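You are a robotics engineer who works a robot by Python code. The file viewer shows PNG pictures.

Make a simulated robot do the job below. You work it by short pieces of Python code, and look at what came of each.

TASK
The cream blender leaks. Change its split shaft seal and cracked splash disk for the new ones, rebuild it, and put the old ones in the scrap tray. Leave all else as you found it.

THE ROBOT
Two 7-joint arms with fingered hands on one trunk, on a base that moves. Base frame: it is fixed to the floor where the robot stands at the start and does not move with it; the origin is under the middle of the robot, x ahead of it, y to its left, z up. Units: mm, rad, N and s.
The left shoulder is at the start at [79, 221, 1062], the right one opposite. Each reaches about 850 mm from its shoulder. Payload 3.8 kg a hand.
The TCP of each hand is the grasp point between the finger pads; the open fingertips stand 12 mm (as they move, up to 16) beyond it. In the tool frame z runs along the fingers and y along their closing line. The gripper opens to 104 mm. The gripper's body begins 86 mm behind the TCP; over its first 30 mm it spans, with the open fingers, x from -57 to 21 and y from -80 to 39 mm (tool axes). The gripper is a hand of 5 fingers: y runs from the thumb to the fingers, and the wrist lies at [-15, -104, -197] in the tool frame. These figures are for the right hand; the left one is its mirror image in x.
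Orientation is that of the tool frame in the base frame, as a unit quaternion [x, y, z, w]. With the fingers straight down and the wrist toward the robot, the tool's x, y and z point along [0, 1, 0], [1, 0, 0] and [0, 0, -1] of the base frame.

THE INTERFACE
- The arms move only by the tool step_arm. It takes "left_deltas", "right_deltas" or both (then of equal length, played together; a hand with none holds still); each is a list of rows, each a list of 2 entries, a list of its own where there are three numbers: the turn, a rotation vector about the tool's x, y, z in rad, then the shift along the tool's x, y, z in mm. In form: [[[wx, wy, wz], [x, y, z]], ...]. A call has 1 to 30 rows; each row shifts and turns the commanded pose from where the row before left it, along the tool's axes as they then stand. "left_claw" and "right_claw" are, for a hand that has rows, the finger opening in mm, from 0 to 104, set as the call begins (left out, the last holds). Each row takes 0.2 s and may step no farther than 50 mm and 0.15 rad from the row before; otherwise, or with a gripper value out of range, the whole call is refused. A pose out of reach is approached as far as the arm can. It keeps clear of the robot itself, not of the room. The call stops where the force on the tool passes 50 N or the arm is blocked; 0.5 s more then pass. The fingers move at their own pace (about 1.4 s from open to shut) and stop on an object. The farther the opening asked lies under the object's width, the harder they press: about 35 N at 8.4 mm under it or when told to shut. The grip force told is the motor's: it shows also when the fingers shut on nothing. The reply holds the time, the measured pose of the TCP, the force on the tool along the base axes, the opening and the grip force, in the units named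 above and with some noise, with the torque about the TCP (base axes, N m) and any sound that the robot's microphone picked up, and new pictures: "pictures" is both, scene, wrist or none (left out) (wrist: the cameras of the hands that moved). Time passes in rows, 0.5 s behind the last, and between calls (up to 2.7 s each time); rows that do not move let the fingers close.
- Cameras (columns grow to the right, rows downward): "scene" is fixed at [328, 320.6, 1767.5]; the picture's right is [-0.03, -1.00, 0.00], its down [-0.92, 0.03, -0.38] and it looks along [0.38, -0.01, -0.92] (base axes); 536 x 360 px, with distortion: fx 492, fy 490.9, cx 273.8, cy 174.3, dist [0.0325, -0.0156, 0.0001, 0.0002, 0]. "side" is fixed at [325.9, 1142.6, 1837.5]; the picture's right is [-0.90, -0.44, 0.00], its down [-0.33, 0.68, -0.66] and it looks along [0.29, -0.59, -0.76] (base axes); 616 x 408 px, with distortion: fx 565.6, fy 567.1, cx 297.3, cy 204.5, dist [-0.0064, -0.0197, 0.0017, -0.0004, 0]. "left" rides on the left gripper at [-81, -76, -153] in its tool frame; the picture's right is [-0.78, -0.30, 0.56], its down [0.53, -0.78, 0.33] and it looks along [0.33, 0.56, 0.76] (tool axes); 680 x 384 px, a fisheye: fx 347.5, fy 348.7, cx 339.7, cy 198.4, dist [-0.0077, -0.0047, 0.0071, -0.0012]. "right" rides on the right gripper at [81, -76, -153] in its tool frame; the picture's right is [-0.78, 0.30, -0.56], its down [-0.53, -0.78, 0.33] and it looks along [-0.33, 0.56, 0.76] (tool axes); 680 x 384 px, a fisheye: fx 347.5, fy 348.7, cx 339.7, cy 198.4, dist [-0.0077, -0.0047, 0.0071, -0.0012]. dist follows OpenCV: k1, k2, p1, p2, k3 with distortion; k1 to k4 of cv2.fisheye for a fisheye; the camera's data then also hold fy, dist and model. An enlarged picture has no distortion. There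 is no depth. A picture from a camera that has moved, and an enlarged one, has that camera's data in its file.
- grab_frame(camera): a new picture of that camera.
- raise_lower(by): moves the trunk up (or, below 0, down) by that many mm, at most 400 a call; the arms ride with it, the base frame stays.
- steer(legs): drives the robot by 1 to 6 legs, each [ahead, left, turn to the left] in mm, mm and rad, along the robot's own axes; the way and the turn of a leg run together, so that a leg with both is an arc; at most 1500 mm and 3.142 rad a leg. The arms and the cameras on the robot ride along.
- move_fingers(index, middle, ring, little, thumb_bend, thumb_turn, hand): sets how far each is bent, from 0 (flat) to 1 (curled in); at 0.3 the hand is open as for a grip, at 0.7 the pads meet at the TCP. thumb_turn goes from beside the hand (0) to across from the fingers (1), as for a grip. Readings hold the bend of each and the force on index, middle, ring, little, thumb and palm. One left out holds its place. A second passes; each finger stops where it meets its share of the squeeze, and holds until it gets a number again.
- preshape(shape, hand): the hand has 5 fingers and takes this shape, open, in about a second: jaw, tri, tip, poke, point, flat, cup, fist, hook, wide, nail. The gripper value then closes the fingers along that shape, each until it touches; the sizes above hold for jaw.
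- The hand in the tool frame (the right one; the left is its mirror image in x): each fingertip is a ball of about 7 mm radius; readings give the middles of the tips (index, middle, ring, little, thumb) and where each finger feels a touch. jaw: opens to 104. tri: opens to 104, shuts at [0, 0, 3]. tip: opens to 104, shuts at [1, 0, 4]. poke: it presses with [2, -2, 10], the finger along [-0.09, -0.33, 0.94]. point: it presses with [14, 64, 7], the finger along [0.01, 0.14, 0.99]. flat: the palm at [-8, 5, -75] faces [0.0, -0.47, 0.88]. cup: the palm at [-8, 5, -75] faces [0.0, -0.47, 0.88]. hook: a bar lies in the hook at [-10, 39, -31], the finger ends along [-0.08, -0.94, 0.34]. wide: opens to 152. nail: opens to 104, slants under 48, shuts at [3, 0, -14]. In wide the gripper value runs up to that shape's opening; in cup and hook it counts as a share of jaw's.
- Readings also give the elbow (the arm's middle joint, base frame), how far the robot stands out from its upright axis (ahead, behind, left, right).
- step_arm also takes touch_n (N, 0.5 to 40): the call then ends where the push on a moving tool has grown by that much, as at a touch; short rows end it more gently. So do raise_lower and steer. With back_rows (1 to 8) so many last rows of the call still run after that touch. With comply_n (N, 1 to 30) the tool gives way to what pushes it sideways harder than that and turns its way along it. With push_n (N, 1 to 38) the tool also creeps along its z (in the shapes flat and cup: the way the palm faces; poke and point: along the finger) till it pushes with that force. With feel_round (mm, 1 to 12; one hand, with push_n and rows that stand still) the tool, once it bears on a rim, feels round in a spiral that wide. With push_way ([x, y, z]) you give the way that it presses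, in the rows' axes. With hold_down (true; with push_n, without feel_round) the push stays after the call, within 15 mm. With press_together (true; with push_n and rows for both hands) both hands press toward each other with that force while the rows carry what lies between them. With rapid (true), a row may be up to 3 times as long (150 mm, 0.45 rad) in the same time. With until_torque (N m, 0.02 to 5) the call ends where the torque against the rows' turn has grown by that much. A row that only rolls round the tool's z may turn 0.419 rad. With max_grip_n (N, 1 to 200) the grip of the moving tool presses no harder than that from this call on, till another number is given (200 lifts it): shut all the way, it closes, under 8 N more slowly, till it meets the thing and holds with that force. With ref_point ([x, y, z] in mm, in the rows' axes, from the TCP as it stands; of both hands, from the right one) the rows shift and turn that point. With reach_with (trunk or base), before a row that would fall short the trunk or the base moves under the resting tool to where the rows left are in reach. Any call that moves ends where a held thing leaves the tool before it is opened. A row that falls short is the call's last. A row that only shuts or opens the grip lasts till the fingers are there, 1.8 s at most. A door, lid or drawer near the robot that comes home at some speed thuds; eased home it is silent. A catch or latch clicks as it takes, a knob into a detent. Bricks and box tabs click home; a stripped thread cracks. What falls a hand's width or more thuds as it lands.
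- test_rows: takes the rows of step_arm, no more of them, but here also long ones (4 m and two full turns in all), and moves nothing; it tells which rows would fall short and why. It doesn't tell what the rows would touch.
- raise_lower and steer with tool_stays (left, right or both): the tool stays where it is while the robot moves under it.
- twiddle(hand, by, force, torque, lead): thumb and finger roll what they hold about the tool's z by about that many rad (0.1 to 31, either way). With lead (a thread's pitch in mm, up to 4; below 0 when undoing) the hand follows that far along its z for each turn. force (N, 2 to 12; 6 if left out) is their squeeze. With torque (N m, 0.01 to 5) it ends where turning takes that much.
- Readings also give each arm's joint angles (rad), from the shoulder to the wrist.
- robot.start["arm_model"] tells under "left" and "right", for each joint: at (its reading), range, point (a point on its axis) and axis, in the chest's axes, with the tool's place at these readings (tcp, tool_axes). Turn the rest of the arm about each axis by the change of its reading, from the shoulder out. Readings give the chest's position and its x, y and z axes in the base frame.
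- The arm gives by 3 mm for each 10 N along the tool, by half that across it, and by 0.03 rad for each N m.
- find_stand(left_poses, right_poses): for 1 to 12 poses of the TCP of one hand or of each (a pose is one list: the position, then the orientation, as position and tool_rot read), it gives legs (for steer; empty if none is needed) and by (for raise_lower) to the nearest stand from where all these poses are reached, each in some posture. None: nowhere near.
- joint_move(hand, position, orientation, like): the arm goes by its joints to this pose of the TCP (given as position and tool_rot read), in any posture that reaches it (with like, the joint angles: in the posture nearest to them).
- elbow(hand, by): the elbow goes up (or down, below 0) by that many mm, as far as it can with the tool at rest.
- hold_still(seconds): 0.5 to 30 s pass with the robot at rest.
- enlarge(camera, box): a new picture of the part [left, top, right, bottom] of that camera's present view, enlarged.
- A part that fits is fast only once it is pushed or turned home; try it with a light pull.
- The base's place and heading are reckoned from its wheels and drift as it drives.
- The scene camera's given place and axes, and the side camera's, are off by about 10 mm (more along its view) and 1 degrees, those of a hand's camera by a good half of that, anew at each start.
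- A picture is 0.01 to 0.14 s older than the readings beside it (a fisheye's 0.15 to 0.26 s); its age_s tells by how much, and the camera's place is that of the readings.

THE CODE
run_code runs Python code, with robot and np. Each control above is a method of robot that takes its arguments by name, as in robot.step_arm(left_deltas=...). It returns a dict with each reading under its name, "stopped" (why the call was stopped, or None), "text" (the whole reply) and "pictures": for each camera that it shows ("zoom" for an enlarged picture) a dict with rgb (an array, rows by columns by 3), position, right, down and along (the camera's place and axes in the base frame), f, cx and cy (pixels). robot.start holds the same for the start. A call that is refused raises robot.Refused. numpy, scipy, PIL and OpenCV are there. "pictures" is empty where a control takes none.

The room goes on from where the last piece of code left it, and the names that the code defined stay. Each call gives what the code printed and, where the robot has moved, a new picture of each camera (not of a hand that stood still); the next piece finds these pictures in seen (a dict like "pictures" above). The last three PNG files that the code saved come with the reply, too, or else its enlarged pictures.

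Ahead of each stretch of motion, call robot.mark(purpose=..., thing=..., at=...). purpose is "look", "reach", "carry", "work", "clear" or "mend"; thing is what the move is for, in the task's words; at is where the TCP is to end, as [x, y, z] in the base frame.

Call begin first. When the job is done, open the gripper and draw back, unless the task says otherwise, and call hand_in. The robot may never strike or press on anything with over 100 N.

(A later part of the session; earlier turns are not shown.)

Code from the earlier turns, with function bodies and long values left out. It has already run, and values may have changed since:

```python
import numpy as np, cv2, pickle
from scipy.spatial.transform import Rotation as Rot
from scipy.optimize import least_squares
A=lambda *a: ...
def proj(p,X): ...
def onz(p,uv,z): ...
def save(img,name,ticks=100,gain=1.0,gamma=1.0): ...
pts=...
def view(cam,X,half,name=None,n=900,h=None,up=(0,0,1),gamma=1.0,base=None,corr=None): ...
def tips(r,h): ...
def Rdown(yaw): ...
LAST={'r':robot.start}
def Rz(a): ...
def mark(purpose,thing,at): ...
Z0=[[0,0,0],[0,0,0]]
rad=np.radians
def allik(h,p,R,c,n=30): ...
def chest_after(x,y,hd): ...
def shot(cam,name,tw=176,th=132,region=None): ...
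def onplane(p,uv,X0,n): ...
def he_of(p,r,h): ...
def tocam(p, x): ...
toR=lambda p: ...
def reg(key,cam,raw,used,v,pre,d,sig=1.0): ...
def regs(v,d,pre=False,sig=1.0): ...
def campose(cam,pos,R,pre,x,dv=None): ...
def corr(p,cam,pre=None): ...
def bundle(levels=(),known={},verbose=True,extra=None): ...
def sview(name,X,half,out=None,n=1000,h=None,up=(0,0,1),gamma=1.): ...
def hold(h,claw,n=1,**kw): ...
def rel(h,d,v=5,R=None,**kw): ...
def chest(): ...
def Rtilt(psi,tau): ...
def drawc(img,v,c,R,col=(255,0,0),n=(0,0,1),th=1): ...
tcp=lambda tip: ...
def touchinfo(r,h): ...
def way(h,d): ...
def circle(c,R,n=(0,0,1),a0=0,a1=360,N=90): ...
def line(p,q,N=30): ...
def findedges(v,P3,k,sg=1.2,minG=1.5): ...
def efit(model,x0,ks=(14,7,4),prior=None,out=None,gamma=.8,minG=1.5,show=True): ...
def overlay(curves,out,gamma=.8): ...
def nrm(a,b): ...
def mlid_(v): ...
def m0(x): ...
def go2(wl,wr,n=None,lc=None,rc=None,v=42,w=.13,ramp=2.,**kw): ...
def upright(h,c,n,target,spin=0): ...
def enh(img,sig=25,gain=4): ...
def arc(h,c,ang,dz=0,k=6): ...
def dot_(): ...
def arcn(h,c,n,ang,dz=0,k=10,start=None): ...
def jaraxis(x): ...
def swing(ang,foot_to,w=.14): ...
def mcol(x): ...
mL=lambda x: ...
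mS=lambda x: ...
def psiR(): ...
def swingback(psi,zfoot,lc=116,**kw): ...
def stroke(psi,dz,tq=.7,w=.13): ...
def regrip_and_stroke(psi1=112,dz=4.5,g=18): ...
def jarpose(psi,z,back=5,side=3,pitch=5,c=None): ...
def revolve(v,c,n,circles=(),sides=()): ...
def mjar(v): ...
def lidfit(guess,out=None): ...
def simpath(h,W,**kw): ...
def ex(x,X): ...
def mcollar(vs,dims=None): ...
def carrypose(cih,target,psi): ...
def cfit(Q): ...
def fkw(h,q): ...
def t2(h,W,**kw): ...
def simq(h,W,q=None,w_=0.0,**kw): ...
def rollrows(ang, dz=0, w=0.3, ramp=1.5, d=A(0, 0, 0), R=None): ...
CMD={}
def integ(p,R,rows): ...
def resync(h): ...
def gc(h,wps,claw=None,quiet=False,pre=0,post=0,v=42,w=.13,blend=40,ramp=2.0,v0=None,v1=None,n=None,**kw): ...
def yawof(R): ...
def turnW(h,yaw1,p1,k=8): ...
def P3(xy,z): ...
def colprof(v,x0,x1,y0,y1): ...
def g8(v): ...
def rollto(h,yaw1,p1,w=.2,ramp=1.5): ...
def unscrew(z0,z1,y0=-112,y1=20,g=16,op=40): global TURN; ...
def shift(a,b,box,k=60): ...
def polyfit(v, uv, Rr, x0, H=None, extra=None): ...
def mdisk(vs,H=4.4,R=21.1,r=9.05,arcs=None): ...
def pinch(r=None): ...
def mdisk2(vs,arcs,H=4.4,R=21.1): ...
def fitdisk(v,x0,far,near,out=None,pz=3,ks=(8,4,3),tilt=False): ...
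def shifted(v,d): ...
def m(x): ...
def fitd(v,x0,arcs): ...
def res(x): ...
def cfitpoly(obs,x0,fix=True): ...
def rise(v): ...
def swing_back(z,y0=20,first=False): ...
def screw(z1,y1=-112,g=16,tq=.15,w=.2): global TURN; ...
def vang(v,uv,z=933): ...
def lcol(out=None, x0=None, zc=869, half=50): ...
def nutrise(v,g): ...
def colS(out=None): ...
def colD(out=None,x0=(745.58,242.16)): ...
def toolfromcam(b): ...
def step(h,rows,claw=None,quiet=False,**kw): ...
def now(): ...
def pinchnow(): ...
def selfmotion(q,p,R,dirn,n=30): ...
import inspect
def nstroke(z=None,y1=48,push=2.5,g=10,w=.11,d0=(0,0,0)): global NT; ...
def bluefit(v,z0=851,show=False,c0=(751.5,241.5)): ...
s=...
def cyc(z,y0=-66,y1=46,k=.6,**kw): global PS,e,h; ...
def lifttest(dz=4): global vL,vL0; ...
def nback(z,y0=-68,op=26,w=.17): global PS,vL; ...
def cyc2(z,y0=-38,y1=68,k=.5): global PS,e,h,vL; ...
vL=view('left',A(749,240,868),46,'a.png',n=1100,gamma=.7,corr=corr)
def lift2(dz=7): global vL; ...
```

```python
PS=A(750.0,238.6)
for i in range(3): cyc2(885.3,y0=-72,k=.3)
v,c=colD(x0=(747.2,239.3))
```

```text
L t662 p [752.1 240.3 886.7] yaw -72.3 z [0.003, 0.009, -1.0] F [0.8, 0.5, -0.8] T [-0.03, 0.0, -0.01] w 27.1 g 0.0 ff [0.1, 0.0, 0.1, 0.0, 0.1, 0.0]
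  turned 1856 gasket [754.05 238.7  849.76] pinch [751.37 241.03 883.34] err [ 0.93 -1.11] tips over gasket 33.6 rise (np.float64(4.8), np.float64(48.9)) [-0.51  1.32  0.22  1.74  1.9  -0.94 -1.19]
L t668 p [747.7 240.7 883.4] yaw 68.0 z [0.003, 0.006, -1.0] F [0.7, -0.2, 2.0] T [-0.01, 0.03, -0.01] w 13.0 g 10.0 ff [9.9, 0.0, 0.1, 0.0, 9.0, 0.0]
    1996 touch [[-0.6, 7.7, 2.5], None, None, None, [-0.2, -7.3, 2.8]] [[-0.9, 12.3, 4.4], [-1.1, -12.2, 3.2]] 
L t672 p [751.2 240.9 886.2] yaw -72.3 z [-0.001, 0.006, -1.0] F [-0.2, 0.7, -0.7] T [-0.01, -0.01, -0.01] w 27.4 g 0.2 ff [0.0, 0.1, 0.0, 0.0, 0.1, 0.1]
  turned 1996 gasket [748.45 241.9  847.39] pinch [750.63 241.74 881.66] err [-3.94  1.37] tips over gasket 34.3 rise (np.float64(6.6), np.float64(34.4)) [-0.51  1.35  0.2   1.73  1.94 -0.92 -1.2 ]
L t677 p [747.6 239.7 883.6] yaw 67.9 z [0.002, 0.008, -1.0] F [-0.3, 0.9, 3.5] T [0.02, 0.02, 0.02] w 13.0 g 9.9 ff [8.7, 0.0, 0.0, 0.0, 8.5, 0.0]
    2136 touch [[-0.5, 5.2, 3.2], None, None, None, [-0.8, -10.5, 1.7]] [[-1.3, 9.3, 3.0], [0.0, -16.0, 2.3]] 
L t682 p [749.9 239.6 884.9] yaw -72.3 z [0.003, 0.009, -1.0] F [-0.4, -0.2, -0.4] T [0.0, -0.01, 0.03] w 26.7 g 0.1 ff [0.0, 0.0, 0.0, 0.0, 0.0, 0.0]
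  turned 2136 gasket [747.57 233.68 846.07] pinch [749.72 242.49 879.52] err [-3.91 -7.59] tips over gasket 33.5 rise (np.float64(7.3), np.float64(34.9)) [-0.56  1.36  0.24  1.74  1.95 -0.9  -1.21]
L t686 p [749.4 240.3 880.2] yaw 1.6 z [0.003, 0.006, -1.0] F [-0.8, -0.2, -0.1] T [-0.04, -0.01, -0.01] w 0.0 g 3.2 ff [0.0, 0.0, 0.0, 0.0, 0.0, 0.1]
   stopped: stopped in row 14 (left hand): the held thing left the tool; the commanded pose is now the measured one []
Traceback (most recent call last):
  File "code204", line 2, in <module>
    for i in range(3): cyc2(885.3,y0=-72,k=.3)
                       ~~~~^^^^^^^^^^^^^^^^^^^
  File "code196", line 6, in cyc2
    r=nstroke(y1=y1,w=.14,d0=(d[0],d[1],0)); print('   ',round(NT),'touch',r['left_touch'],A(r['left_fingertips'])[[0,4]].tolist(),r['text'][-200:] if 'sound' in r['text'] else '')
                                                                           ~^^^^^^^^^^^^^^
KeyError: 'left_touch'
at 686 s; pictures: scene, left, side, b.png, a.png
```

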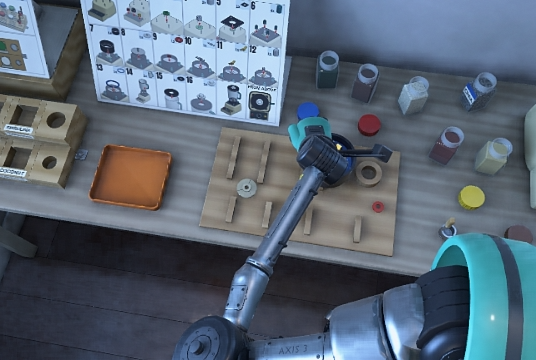

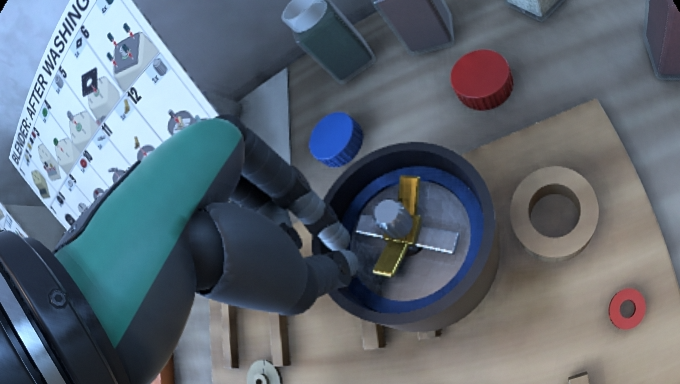

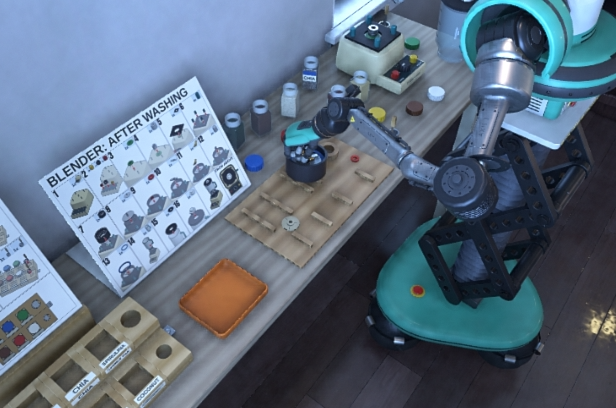

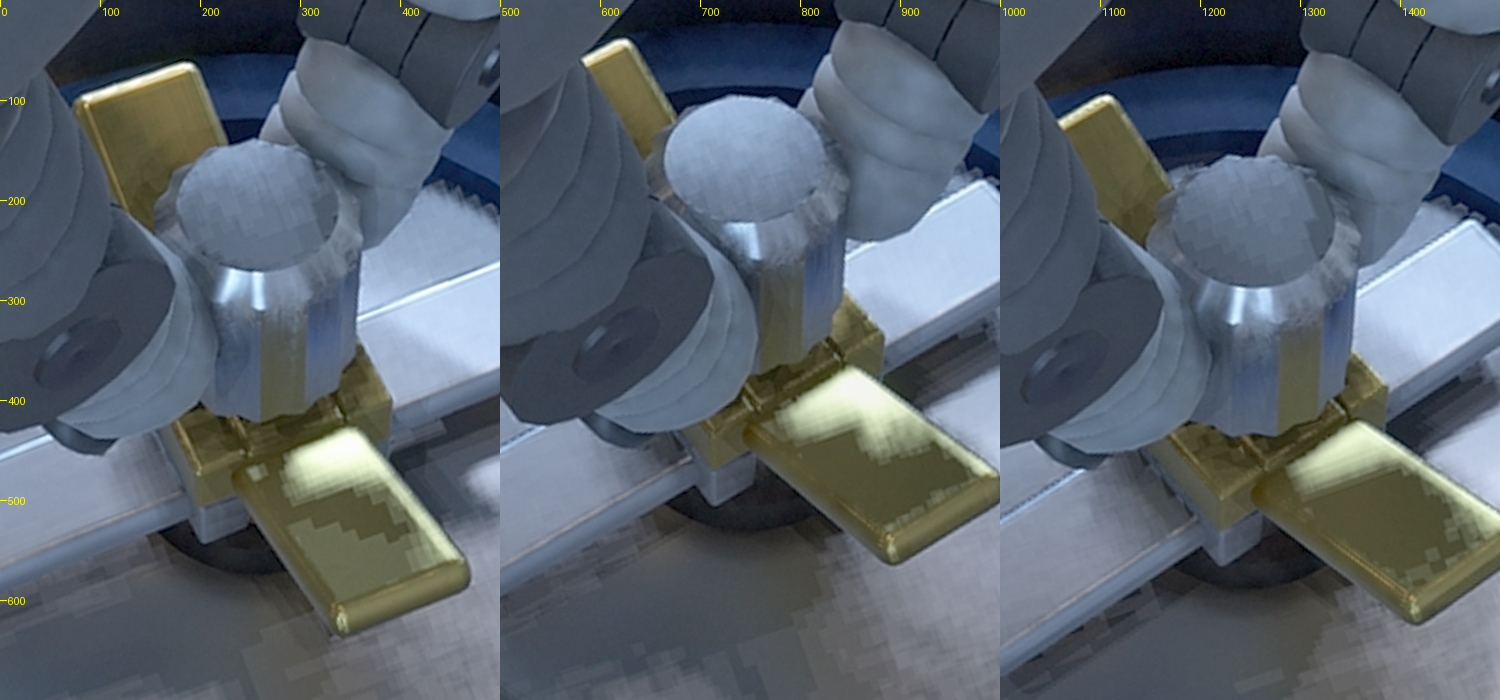

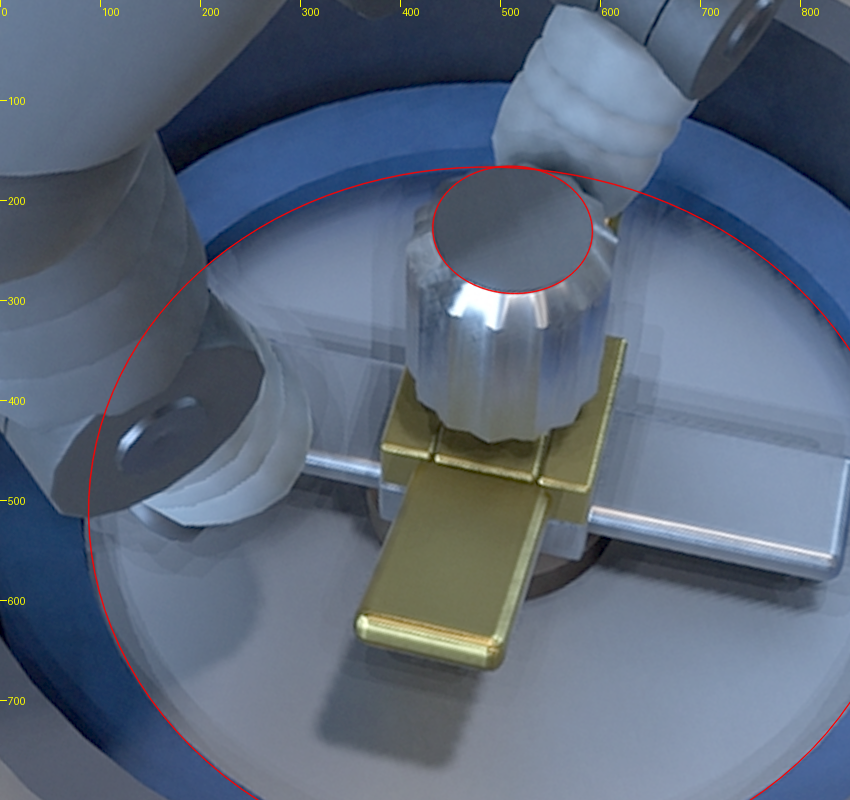

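```python
vL=view('left',A(760,220,850),85,'a.png',n=1100,gamma=.7,corr=corr)
vS=view('side',A(755,225,850),110,'b.png',n=1000,gamma=.7,corr=corr)
vC=view('scene',A(755,225,850),110,'c.png',n=1000,gamma=.7,corr=corr)
print(LAST['r']['text'][:900]); print(now())
```

```text
time_s: 685.5
left_position: [749.4, 240.3, 880.2]
left_tool_rot: [0.697, 0.717, 0.003, -0.001]
left_wrist_force: [-0.8, -0.2, -0.1]
left_torque: [-0.04, -0.01, -0.01]
left_gripper_width: 0.0
left_gripper_force: 3.2
left_shape: tip
left_bend: [0.68, 0.93, 0.95, 0.97, 0.7, 1.0]
left_finger forces: [0.0, 0.0, 0.0, 0.0, 0.0, 0.1]
left_fingertips: [[-1.0, 7.9, 4.1], [8.6, -4.6, -47.9], [25.5, -7.3, -56.3], [36.1, -9.1, -62.0], [0.7, -6.7, 3.3]]
left_joint angles: [-0.637, 0.946, 0.335, 2.175, 0.524, -0.991, 0.714]
left_elbow: [352.7, 404.4, 1113.9]
right_position: [756.2, -454.8, 956.2]
right_tool_rot: [0.339, 0.931, 0.125, 0.046]
right_wrist_force: [0.8, 0.2, 0.8]
right_torque: [0.02, -0.01, -0.01]
right_gripper_width: 9.7
right_gripper_force: 0.0
right_shape: wide
right_bend: [0.67, 0.66, 0.66, 0.66, 0.66, 1.0]
right_finger forces: [0.1, 0.0, 0.1, 0.1, 0.1, 0.1]
right_fingertips: [[6.1, 12
(array([748.99, 240.27, 879.63]), array([[-0.03,  1.  ,  0.  ],
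       [ 1.  ,  0.03,  0.01],
       [ 0.01,  0.  , -1.  ]]))
at 686 s; pictures: a.png, b.png, c.png
```

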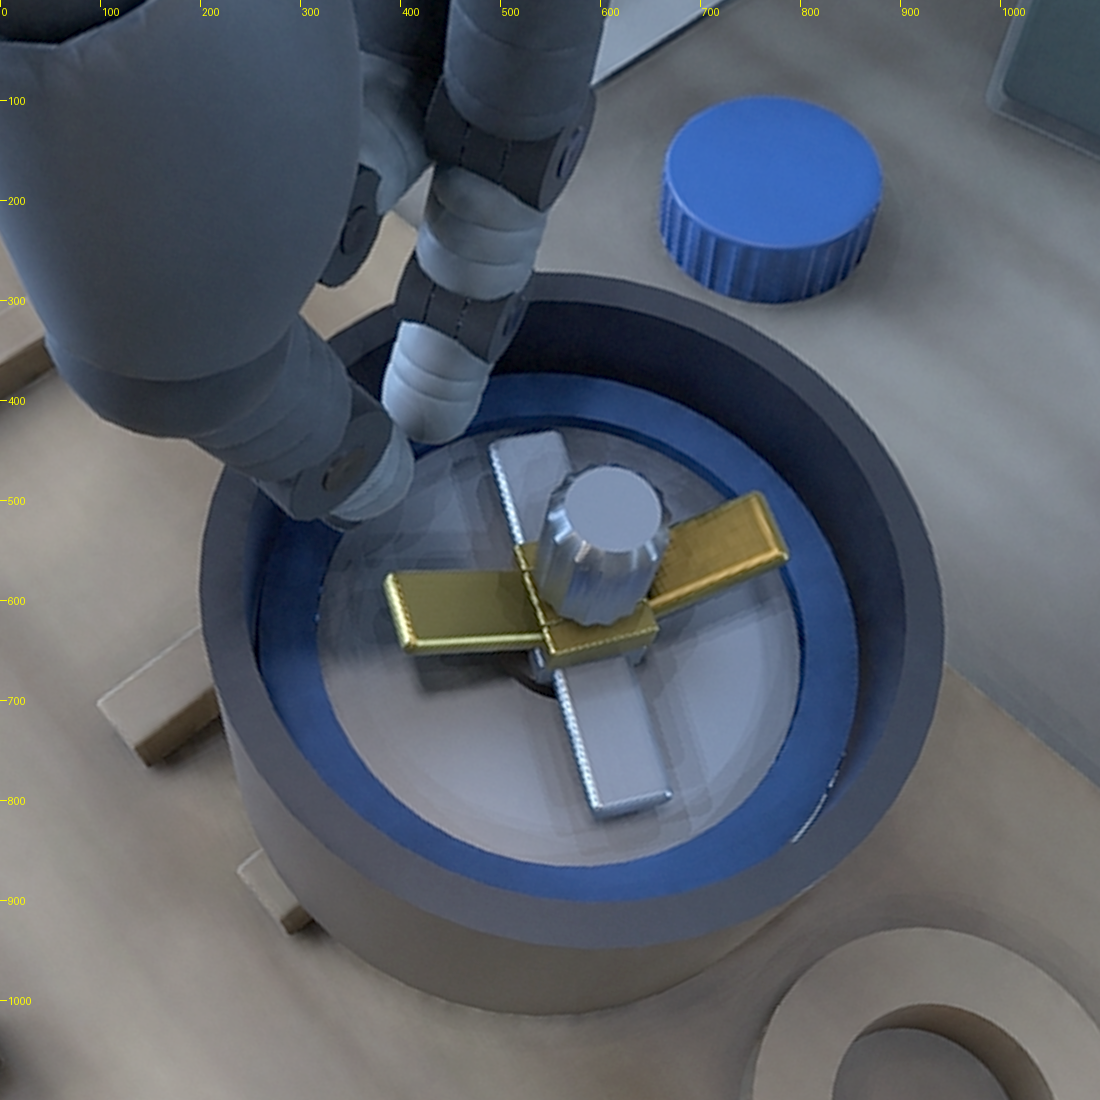

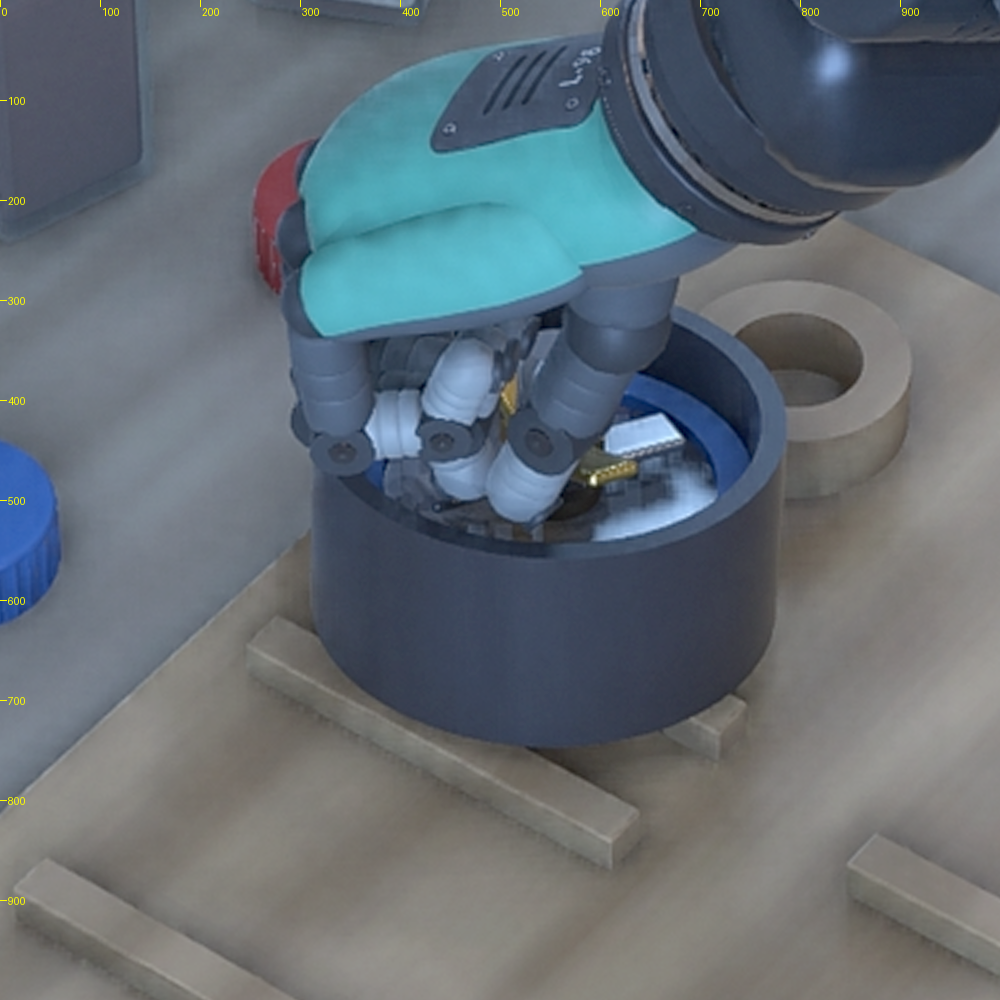

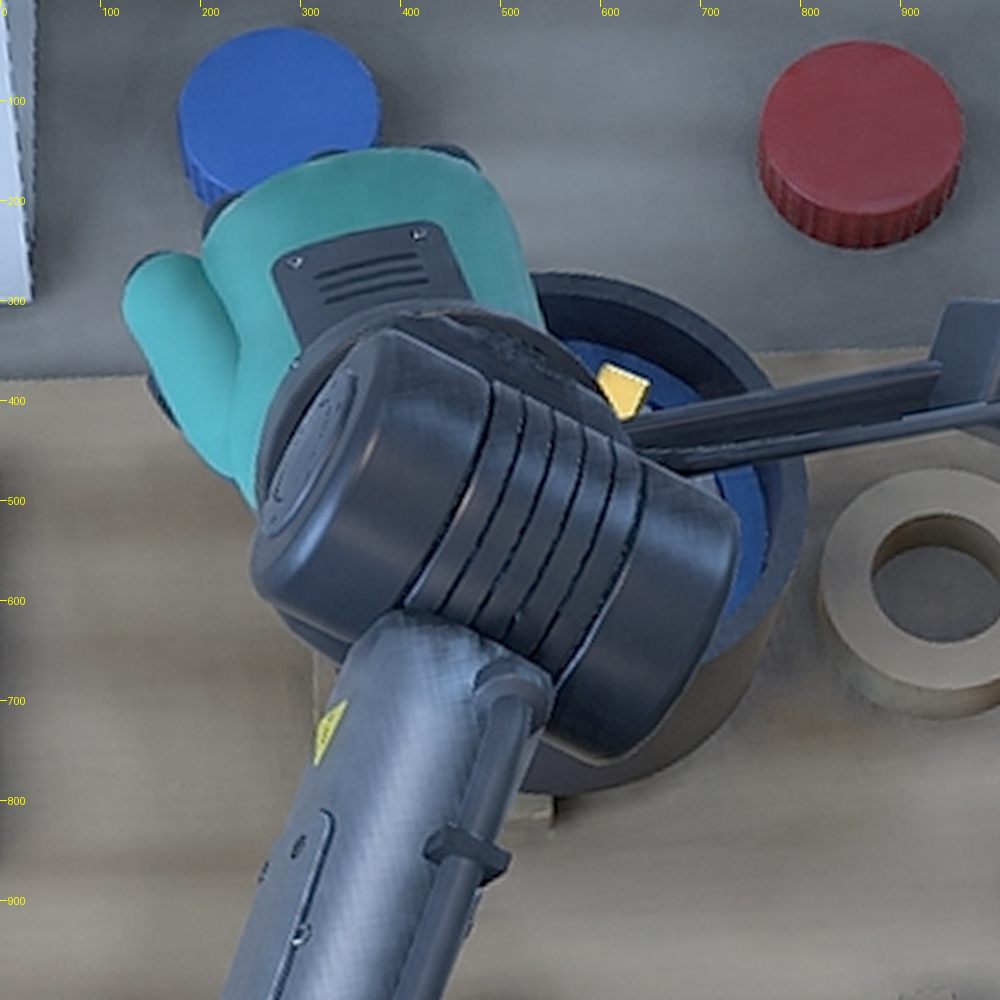

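```python
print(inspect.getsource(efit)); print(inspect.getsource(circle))
def tc(x,R,dz=0,a0=0,a1=360,N=60):
    Rm=Rot.from_rotvec([x[3],x[4],0]).as_matrix(); a=np.radians(np.linspace(a0,a1,N))
    return A(x[:3])+np.c_[R*np.cos(a),R*np.sin(a),dz+0*a]@Rm.T
pts=[(vL,[(540,271),(700,300),(850,400),(920,520),(943,640),(905,780),(800,890),(600,948),(450,925),(300,830),(215,690),(201,590)],52.2,0),
     (vS,[(313,480),(400,530),(550,557),(700,527),(770,470),(786,420),(760,355),(690,312)],52.2,0),
     (vC,[(540,272),(650,283),(760,360),(807,480),(790,590)],52.2,0)]
def res(x):
    o=[]
    for v,q,R,dz in pts:
        Q=proj(v,tc(x,R,dz,N=1440)); s=np.linalg.norm(x[:3]-v['position'])/v['f']
        o+= [np.min(np.linalg.norm(Q-A(k),axis=1))*s for k in q]
    return A(o)
s=least_squares(res,[752,210,862,.2,0]); print(s.x,np.degrees(s.x[3:]),s.fun)
TX=s.x
# rails
for nm,q in (('L3 near top corners',[(612,838),(638,810)]),('L3 far',[(248,643),(276,617)]),('L4 near',[(719,727),(746,702)])):
    print(nm,onz(vS,A(q,) if False else np.array(q,float),818.))
print('left cam',onz(vL,np.array([(98,703),(135,740),(238,872),(282,918)],float),818.))
```

```text
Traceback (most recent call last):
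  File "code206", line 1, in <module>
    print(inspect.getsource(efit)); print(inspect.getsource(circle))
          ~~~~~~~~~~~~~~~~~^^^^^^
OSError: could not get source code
at 686 s; pictures: none, as the robot has not moved
```

```python
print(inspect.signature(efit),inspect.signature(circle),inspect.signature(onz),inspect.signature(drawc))
def tc(x,R,dz=0,a0=0,a1=360,N=60):
    Rm=Rot.from_rotvec([x[3],x[4],0]).as_matrix(); a=np.radians(np.linspace(a0,a1,N))
    return A(x[:3])+np.c_[R*np.cos(a),R*np.sin(a),dz+0*a]@Rm.T
pts=[(vL,[(540,271),(700,300),(850,400),(920,520),(943,640),(905,780),(800,890),(600,948),(450,925),(300,830),(215,690),(201,590)],52.2,0),
     (vS,[(313,480),(400,530),(550,557),(700,527),(770,470),(786,420),(760,355),(690,312)],52.2,0),
     (vC,[(540,272),(650,283),(760,360),(807,480),(790,590)],52.2,0)]
def res(x):
    o=[]
    for v,q,R,dz in pts:
        Q=proj(v,tc(x,R,dz,N=2880)); s=np.linalg.norm(x[:3]-v['position'])/v['f']
        o+= [np.min(np.linalg.norm(Q-A(k),axis=1))*s for k in q]
    return A(o)
s=least_squares(res,[752,210,862,.2,0],diff_step=None,x_scale=[1,1,1,.02,.02]); print(s.x,np.degrees(s.x[3:]),s.fun)
TX=s.x
for nm,q in (('L3 near top corners',[(612,838),(638,810)]),('L3 far',[(248,643),(276,617)]),('L4 near',[(719,727),(746,702)])):
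    print(nm,onz(vS,np.array(q,float),818.))
print('left cam',onz(vL,np.array([(98,703),(135,740),(238,872),(282,918)],float),818.))
```

```text
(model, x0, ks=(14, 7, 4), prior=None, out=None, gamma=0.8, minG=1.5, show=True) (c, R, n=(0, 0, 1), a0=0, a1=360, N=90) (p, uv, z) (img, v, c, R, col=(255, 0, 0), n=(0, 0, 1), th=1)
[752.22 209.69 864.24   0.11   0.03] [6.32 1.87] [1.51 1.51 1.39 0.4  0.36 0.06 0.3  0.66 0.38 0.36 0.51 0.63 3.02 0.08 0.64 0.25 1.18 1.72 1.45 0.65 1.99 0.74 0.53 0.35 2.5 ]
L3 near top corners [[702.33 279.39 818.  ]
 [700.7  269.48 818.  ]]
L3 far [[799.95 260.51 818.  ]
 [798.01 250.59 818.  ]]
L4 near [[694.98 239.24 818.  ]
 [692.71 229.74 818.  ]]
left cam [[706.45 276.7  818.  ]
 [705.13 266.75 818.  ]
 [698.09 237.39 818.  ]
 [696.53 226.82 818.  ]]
at 686 s; pictures: none, as the robot has not moved
```

```python
pts=[(vL,[(540,271),(700,300),(850,400),(920,520),(943,640),(905,780),(800,890),(600,948),(450,925),(300,830),(215,690),(201,590)],52.2,0),
     (vL,[(540,415),(700,468),(803,640),(750,795),(580,866),(400,810),(317,640)],37.1,-17),(vL,[(545,1014),(400,985),(700,980)],52.2,-50)]
s=least_squares(res,[752,210,862,.2,0],x_scale=[1,1,1,.02,.02]); print(s.x,np.degrees(s.x[3:]),s.fun)
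x=efit(lambda x:[(vL,tc(x*A(1,1,1,.02,.02) if False else np.r_[x[:3],x[3:]/50],52.2,0,-200,60,120)),(vL,tc(np.r_[x[:3],x[3:]/50],46.5,0,-200,60,120)),(vL,tc(np.r_[x[:3],x[3:]/50],37.1,-17,-200,90,120)),(vL,tc(np.r_[x[:3],x[3:]/50],52.2,-50,-170,-100,40))],np.r_[s.x[:3],s.x[3:]*50],ks=(10,6,4),out='a.png')
TX=np.r_[x[:3],x[3:]/50]; print(TX,np.degrees(TX[3:]))
print('rim +y',tc(TX,46.5,0,79,79,1),'gasket +y',tc(TX,40,-17,79,79,1),'bottom centre',tc(TX,0,-50,0,0,1),'low edge',tc(TX,52.2,-50,-101,-101,1),'nut top',tc(TX,0,21,0,0,1))
print(tips(LAST['r'],'left'))
```

```text
[752.4  209.42 865.55   0.12   0.03] [6.92 1.81] [0.49 0.54 0.58 0.25 0.13 0.2  0.31 0.38 0.03 0.07 0.29 0.66 0.06 0.64 0.27 0.35 0.3  1.08 0.13 0.5  0.27 0.43]
fit [752.73 209.3  865.94   6.66   1.99] n 390 med 0.47 inl 0.73
[752.73 209.3  865.94   0.13   0.04] [7.63 2.28]
rim +y [[761.72 254.56 871.65]] gasket +y [[759.79 250.49 854.01]] bottom centre [[750.75 215.94 816.42]] low edge [[740.66 165.12 810.02]] nut top [[753.57 206.51 886.74]]
[[757.34 239.55 876.12]
 [744.43 248.49 928.13]
 [741.23 265.26 936.62]
 [739.11 275.77 942.38]
 [742.69 240.83 876.88]]
at 686 s; pictures: a.png
```

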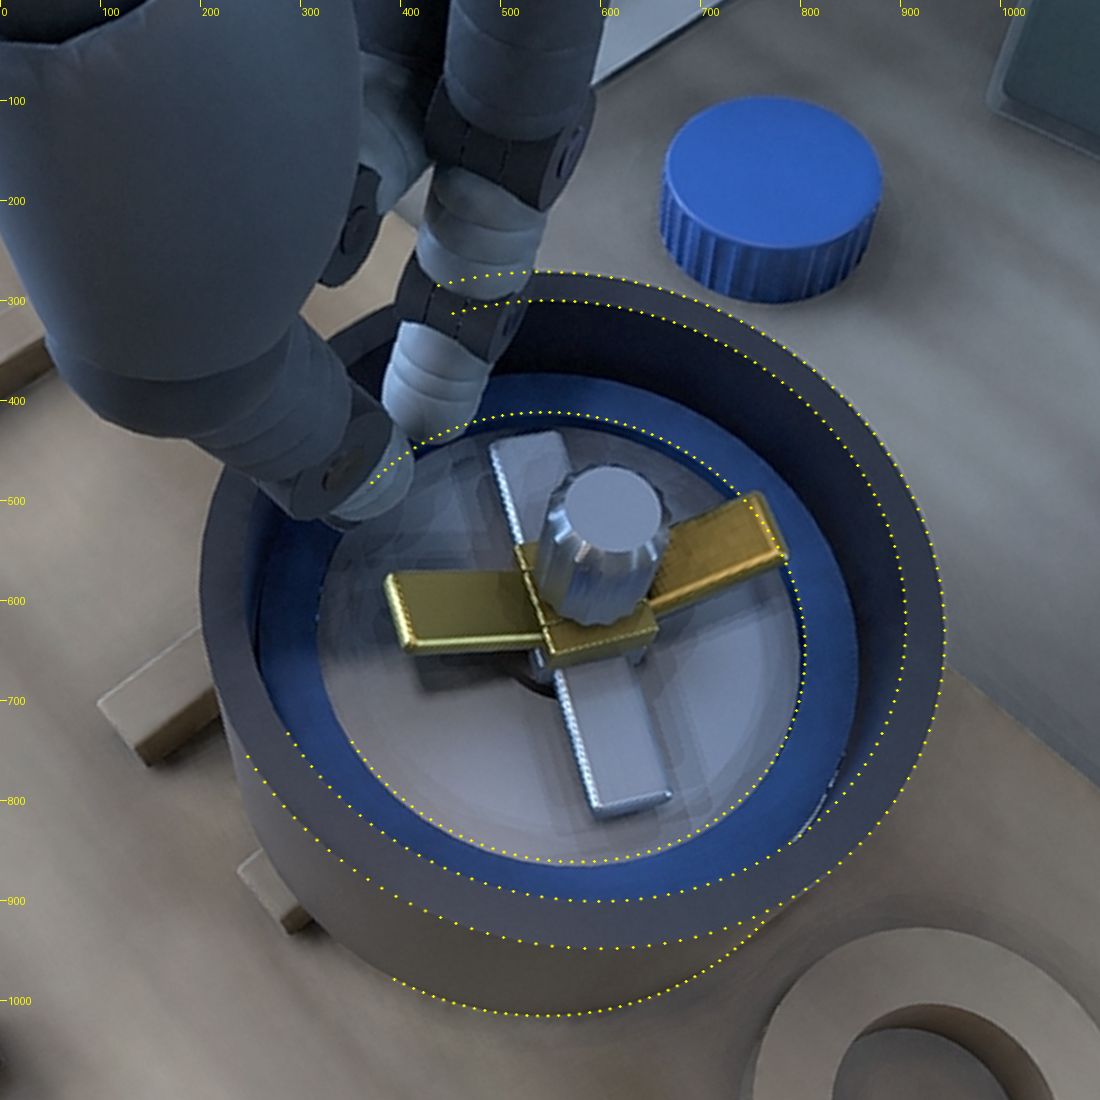

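```python
resync('left'); R0=Rdown(rad(1.6))
mark('mend','collar with the blade plate',[748.5,279.4,865])
r=gc('left',[(A(750.5,245.5,870.5),R0),(A(751,254,865),R0)],n=7,blend=4,touch_n=5)
vL=view('left',A(752,220,855),85,'a.png',n=1100,gamma=.7,corr=corr)
x=efit(lambda x:[(vL,tc(np.r_[x[:3],x[3:]/50],52.2,0,-200,30,120)),(vL,tc(np.r_[x[:3],x[3:]/50],46.5,0,-200,30,120)),(vL,tc(np.r_[x[:3],x[3:]/50],37.1,-17,-200,50,120)),(vL,tc(np.r_[x[:3],x[3:]/50],52.2,-50,-170,-100,40))],[751,215,868,1,0.3],ks=(25,12,5),out='a.png'); print(x)
```

```text
L t687 p [750.5 253.5 866.4] yaw 1.6 z [-0.001, -0.004, -1.0] F [-0.3, -1.0, 1.8] T [0.03, 0.01, 0.03] w 0.0 g 10.2 ff [0.0, 0.0, 0.1, 0.0, 0.0, 0.0]
fit [751.24 214.16 866.38   6.     1.72] n 396 med 0.48 inl 0.74
[751.24 214.16 866.38   6.     1.72]
at 687 s; pictures: scene, left, side, a.png
```

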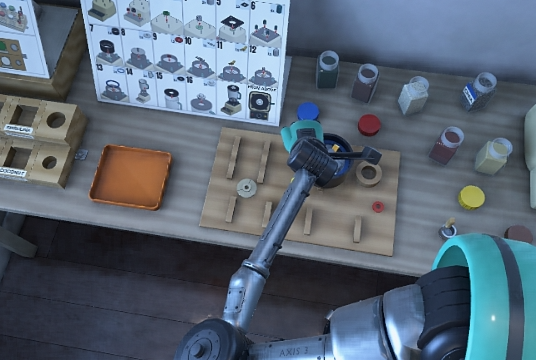

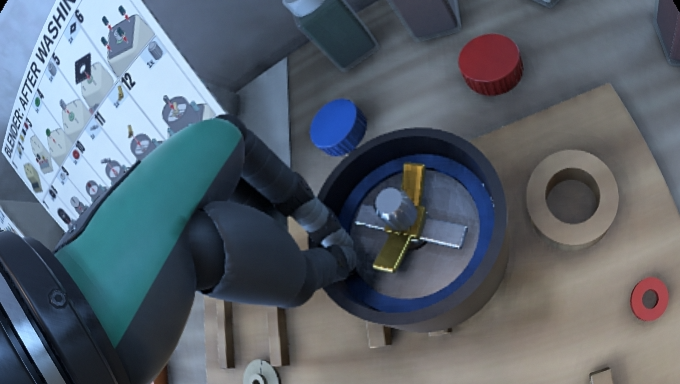

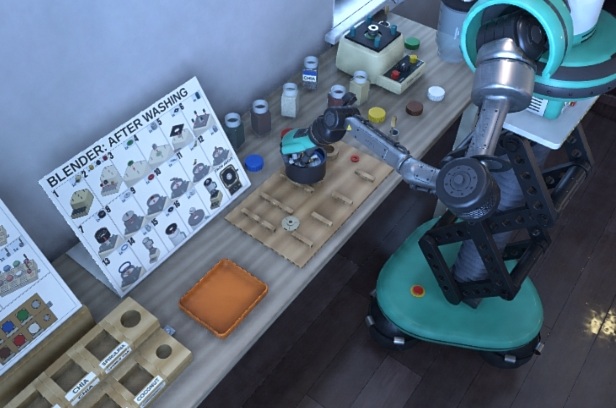

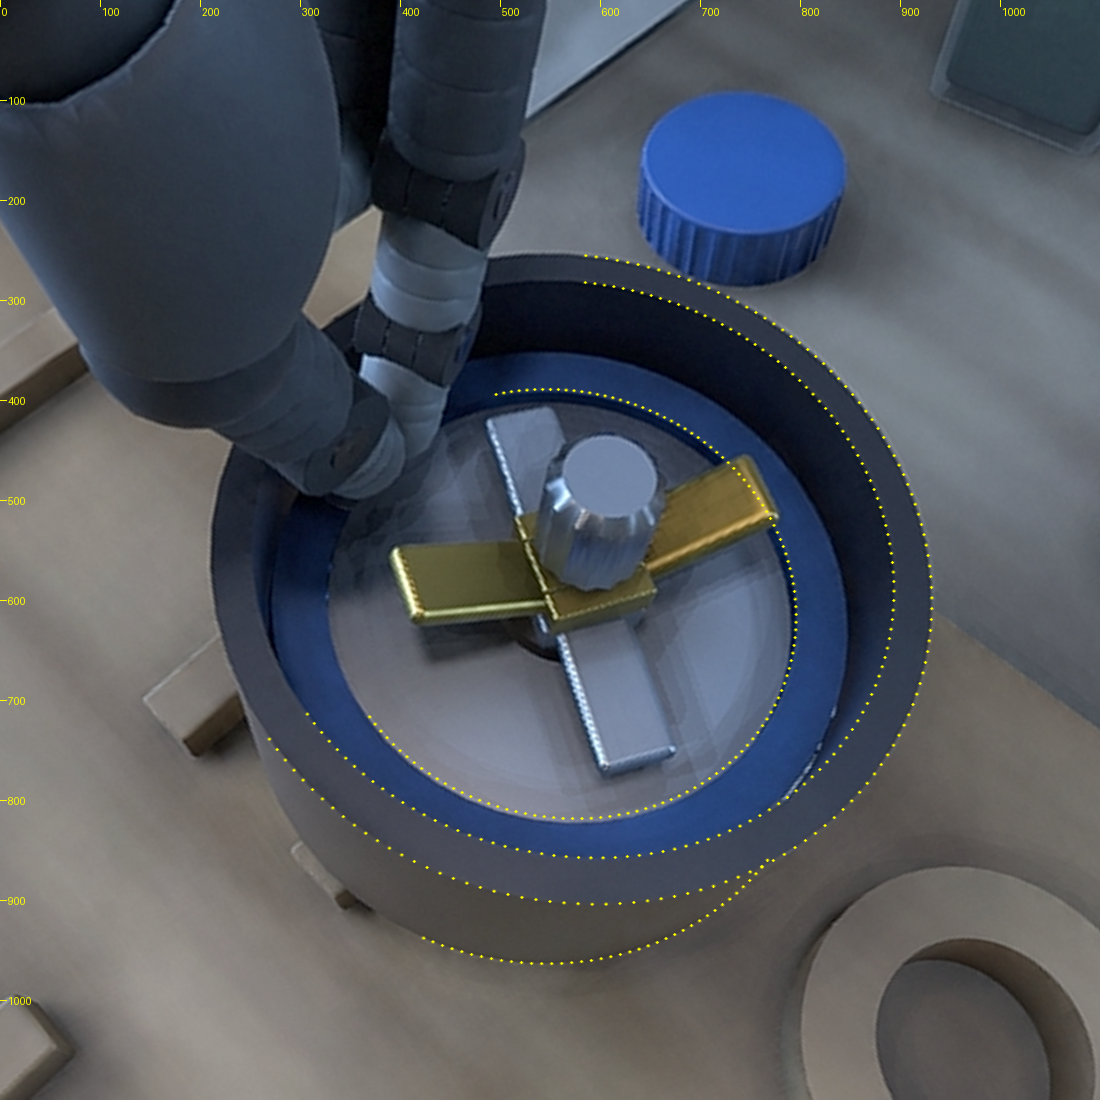

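```python
TX=np.r_[x[:3],x[3:]/50]; AZ=-74
pw=tc(TX,49.35,-5,AZ,AZ,1)[0]; print(pw)
resync('left')
W=[(A(750.5,249,880),Rdown(rad(1.6))),(A(753,232,906),Rdown(rad(-14))),(A(760,185,906),Rdown(rad(-55))),(P3(pw,880),Rdown(rad(AZ)))]
print(t2('left',W,blend=12,v=25))
mark('mend','collar with the blade plate',P3(pw,858).tolist())
r=gc('left',W[:1],n=3,v1=None)
r=gc('left',W[1:],claw=24,blend=14,v=22,w=.13,post=1)
def tfit(x0,out='a.png',X=None):
    global vL
    vL=view('left',A(752,215,855) if X is None else X,85,n=1100,gamma=.7,corr=corr); az=np.degrees(np.arctan2(x0[1]-vL['position'][1],x0[0]-vL['position'][0]))
    f=lambda x:np.r_[x[:3],x[3:]/50]
    x=efit(lambda x:[(vL,tc(f(x),52.2,0,az-360,az,160)),(vL,tc(f(x),46.5,0,az-360,az,160)),(vL,tc(f(x),37.1,-17,az-360,az,160))],x0,ks=(22,10,5),out=out); return x
x=tfit(x); print(x,now()[0])
```

```text
[764.57 167.69 855.27]
(13, 'every row is in reach')
L t689 p [750.7 249.4 879.4] yaw 1.6 z [-0.0, 0.006, -1.0] F [-0.3, -0.3, 0.2] T [-0.01, 0.01, 0.0] w 0.0 g 10.2 ff [0.0, 0.0, 0.0, 0.0, 0.0, 0.1]
L t692 p [764.3 167.  878. ] yaw -73.9 z [-0.001, 0.004, -1.0] F [-0.6, 0.1, -0.1] T [0.02, -0.02, 0.0] w 24.8 g 0.0 ff [0.0, 0.0, 0.1, 0.1, 0.0, 0.0]
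fit [751.49 216.42 865.54   7.63   1.92] n 440 med 0.57 inl 0.72
[751.49 216.42 865.54   7.63   1.92] [765.33 170.99 877.29]
at 692 s; pictures: scene, left, side, a.png
```

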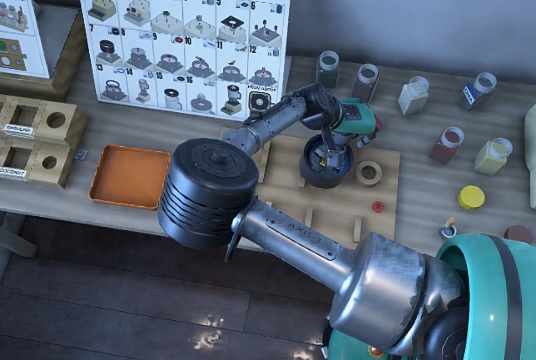

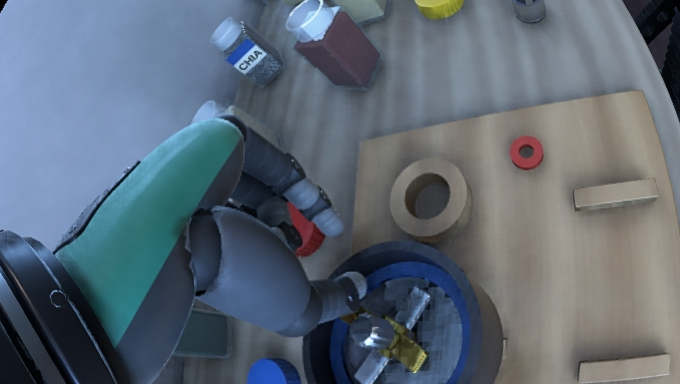

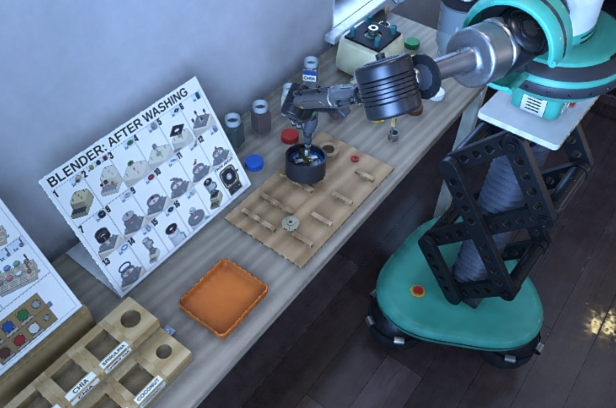

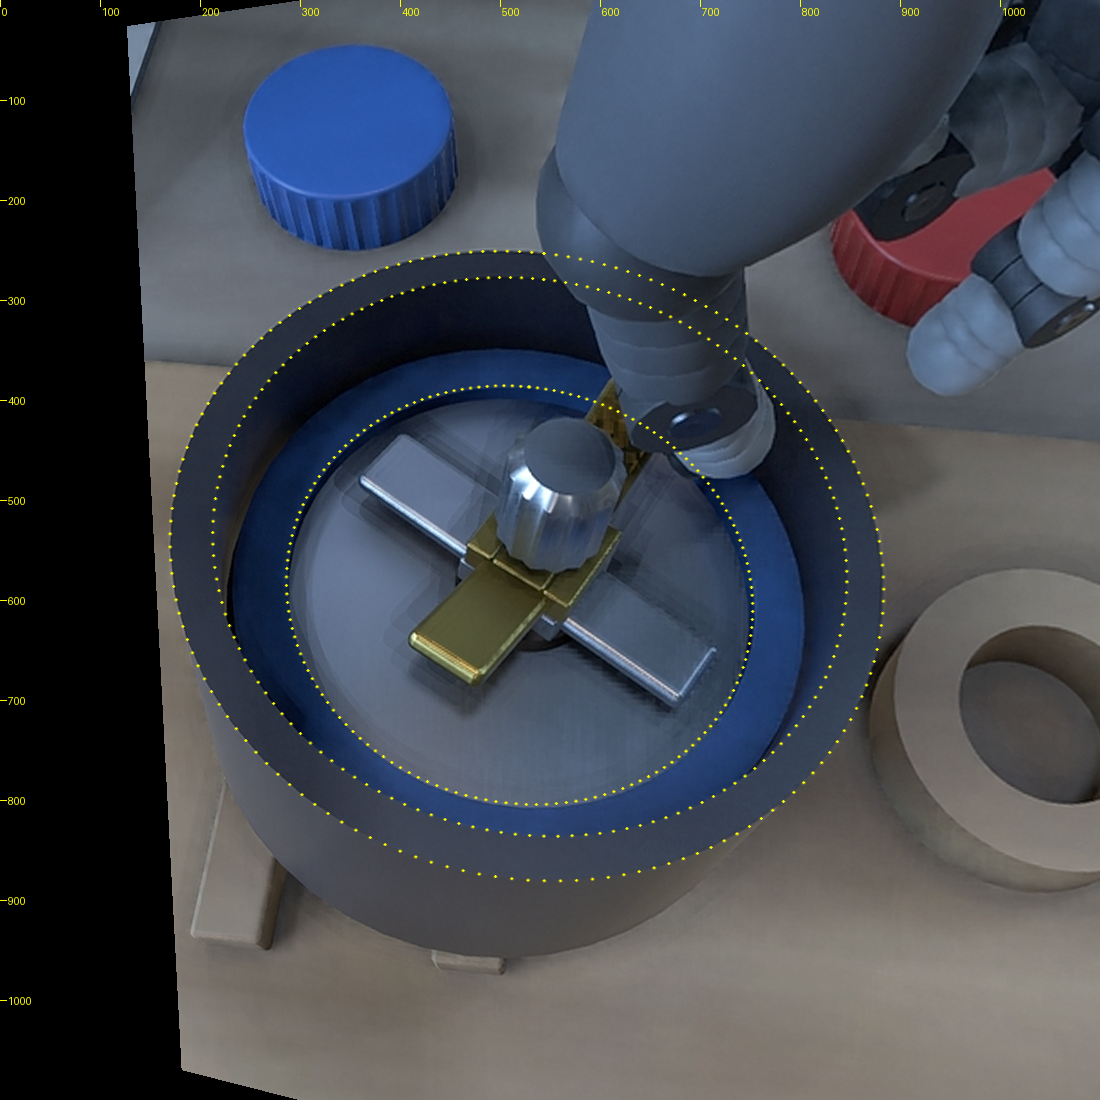

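```python
TX=np.r_[x[:3],x[3:]/50]; pw=tc(TX,49.35,-5,AZ,AZ,1)[0]; d=pw-pinchnow(); print(pw,d)
d[:2]*=.7
r=gc('left',[(CMD['left'][0]+d+A(0,0,.3),CMD['left'][1])],n=5,touch_n=3)
if not r['stopped']:
    r=step('left',[Z0,Z0],claw=0,max_grip_n=14); print(r.get('left_touch'),A(r['left_fingertips'])[[0,4]])
x=tfit(x); print(x,now()[0])
vS=view('side',A(755,215,850),90,'b.png',n=900,gamma=.7,corr=corr)
```

```text
[764.75 170.34 852.88] [ -0.24  -1.14 -20.67]
L t693 p [763.6 166.  858.2] yaw -73.8 z [-0.001, 0.004, -1.0] F [0.3, -0.7, -0.2] T [0.03, -0.01, -0.04] w 24.3 g 0.0 ff [0.0, 0.0, 0.0, 0.1, 0.6, 0.0]
L t695 p [763.3 166.4 857.7] yaw -73.8 z [-0.001, 0.006, -1.0] F [0.4, 0.4, -0.8] T [0.01, 0.0, -0.02] w 2.0 g 13.6 ff [12.0, 0.0, 0.0, 0.1, 12.0, 0.0]
[[-2.0, 2.2, 2.6], None, None, None, [-1.1, -2.5, 3.2]] [[-2.4  6.1  3. ]
 [ 0.1 -8.1  3.5]]
fit [751.08 212.66 866.5    7.19   1.84] n 441 med 0.62 inl 0.69
[751.08 212.66 866.5    7.19   1.84] [764.72 166.6  857.45]
at 695 s; pictures: scene, left, side, a.png, b.png
```

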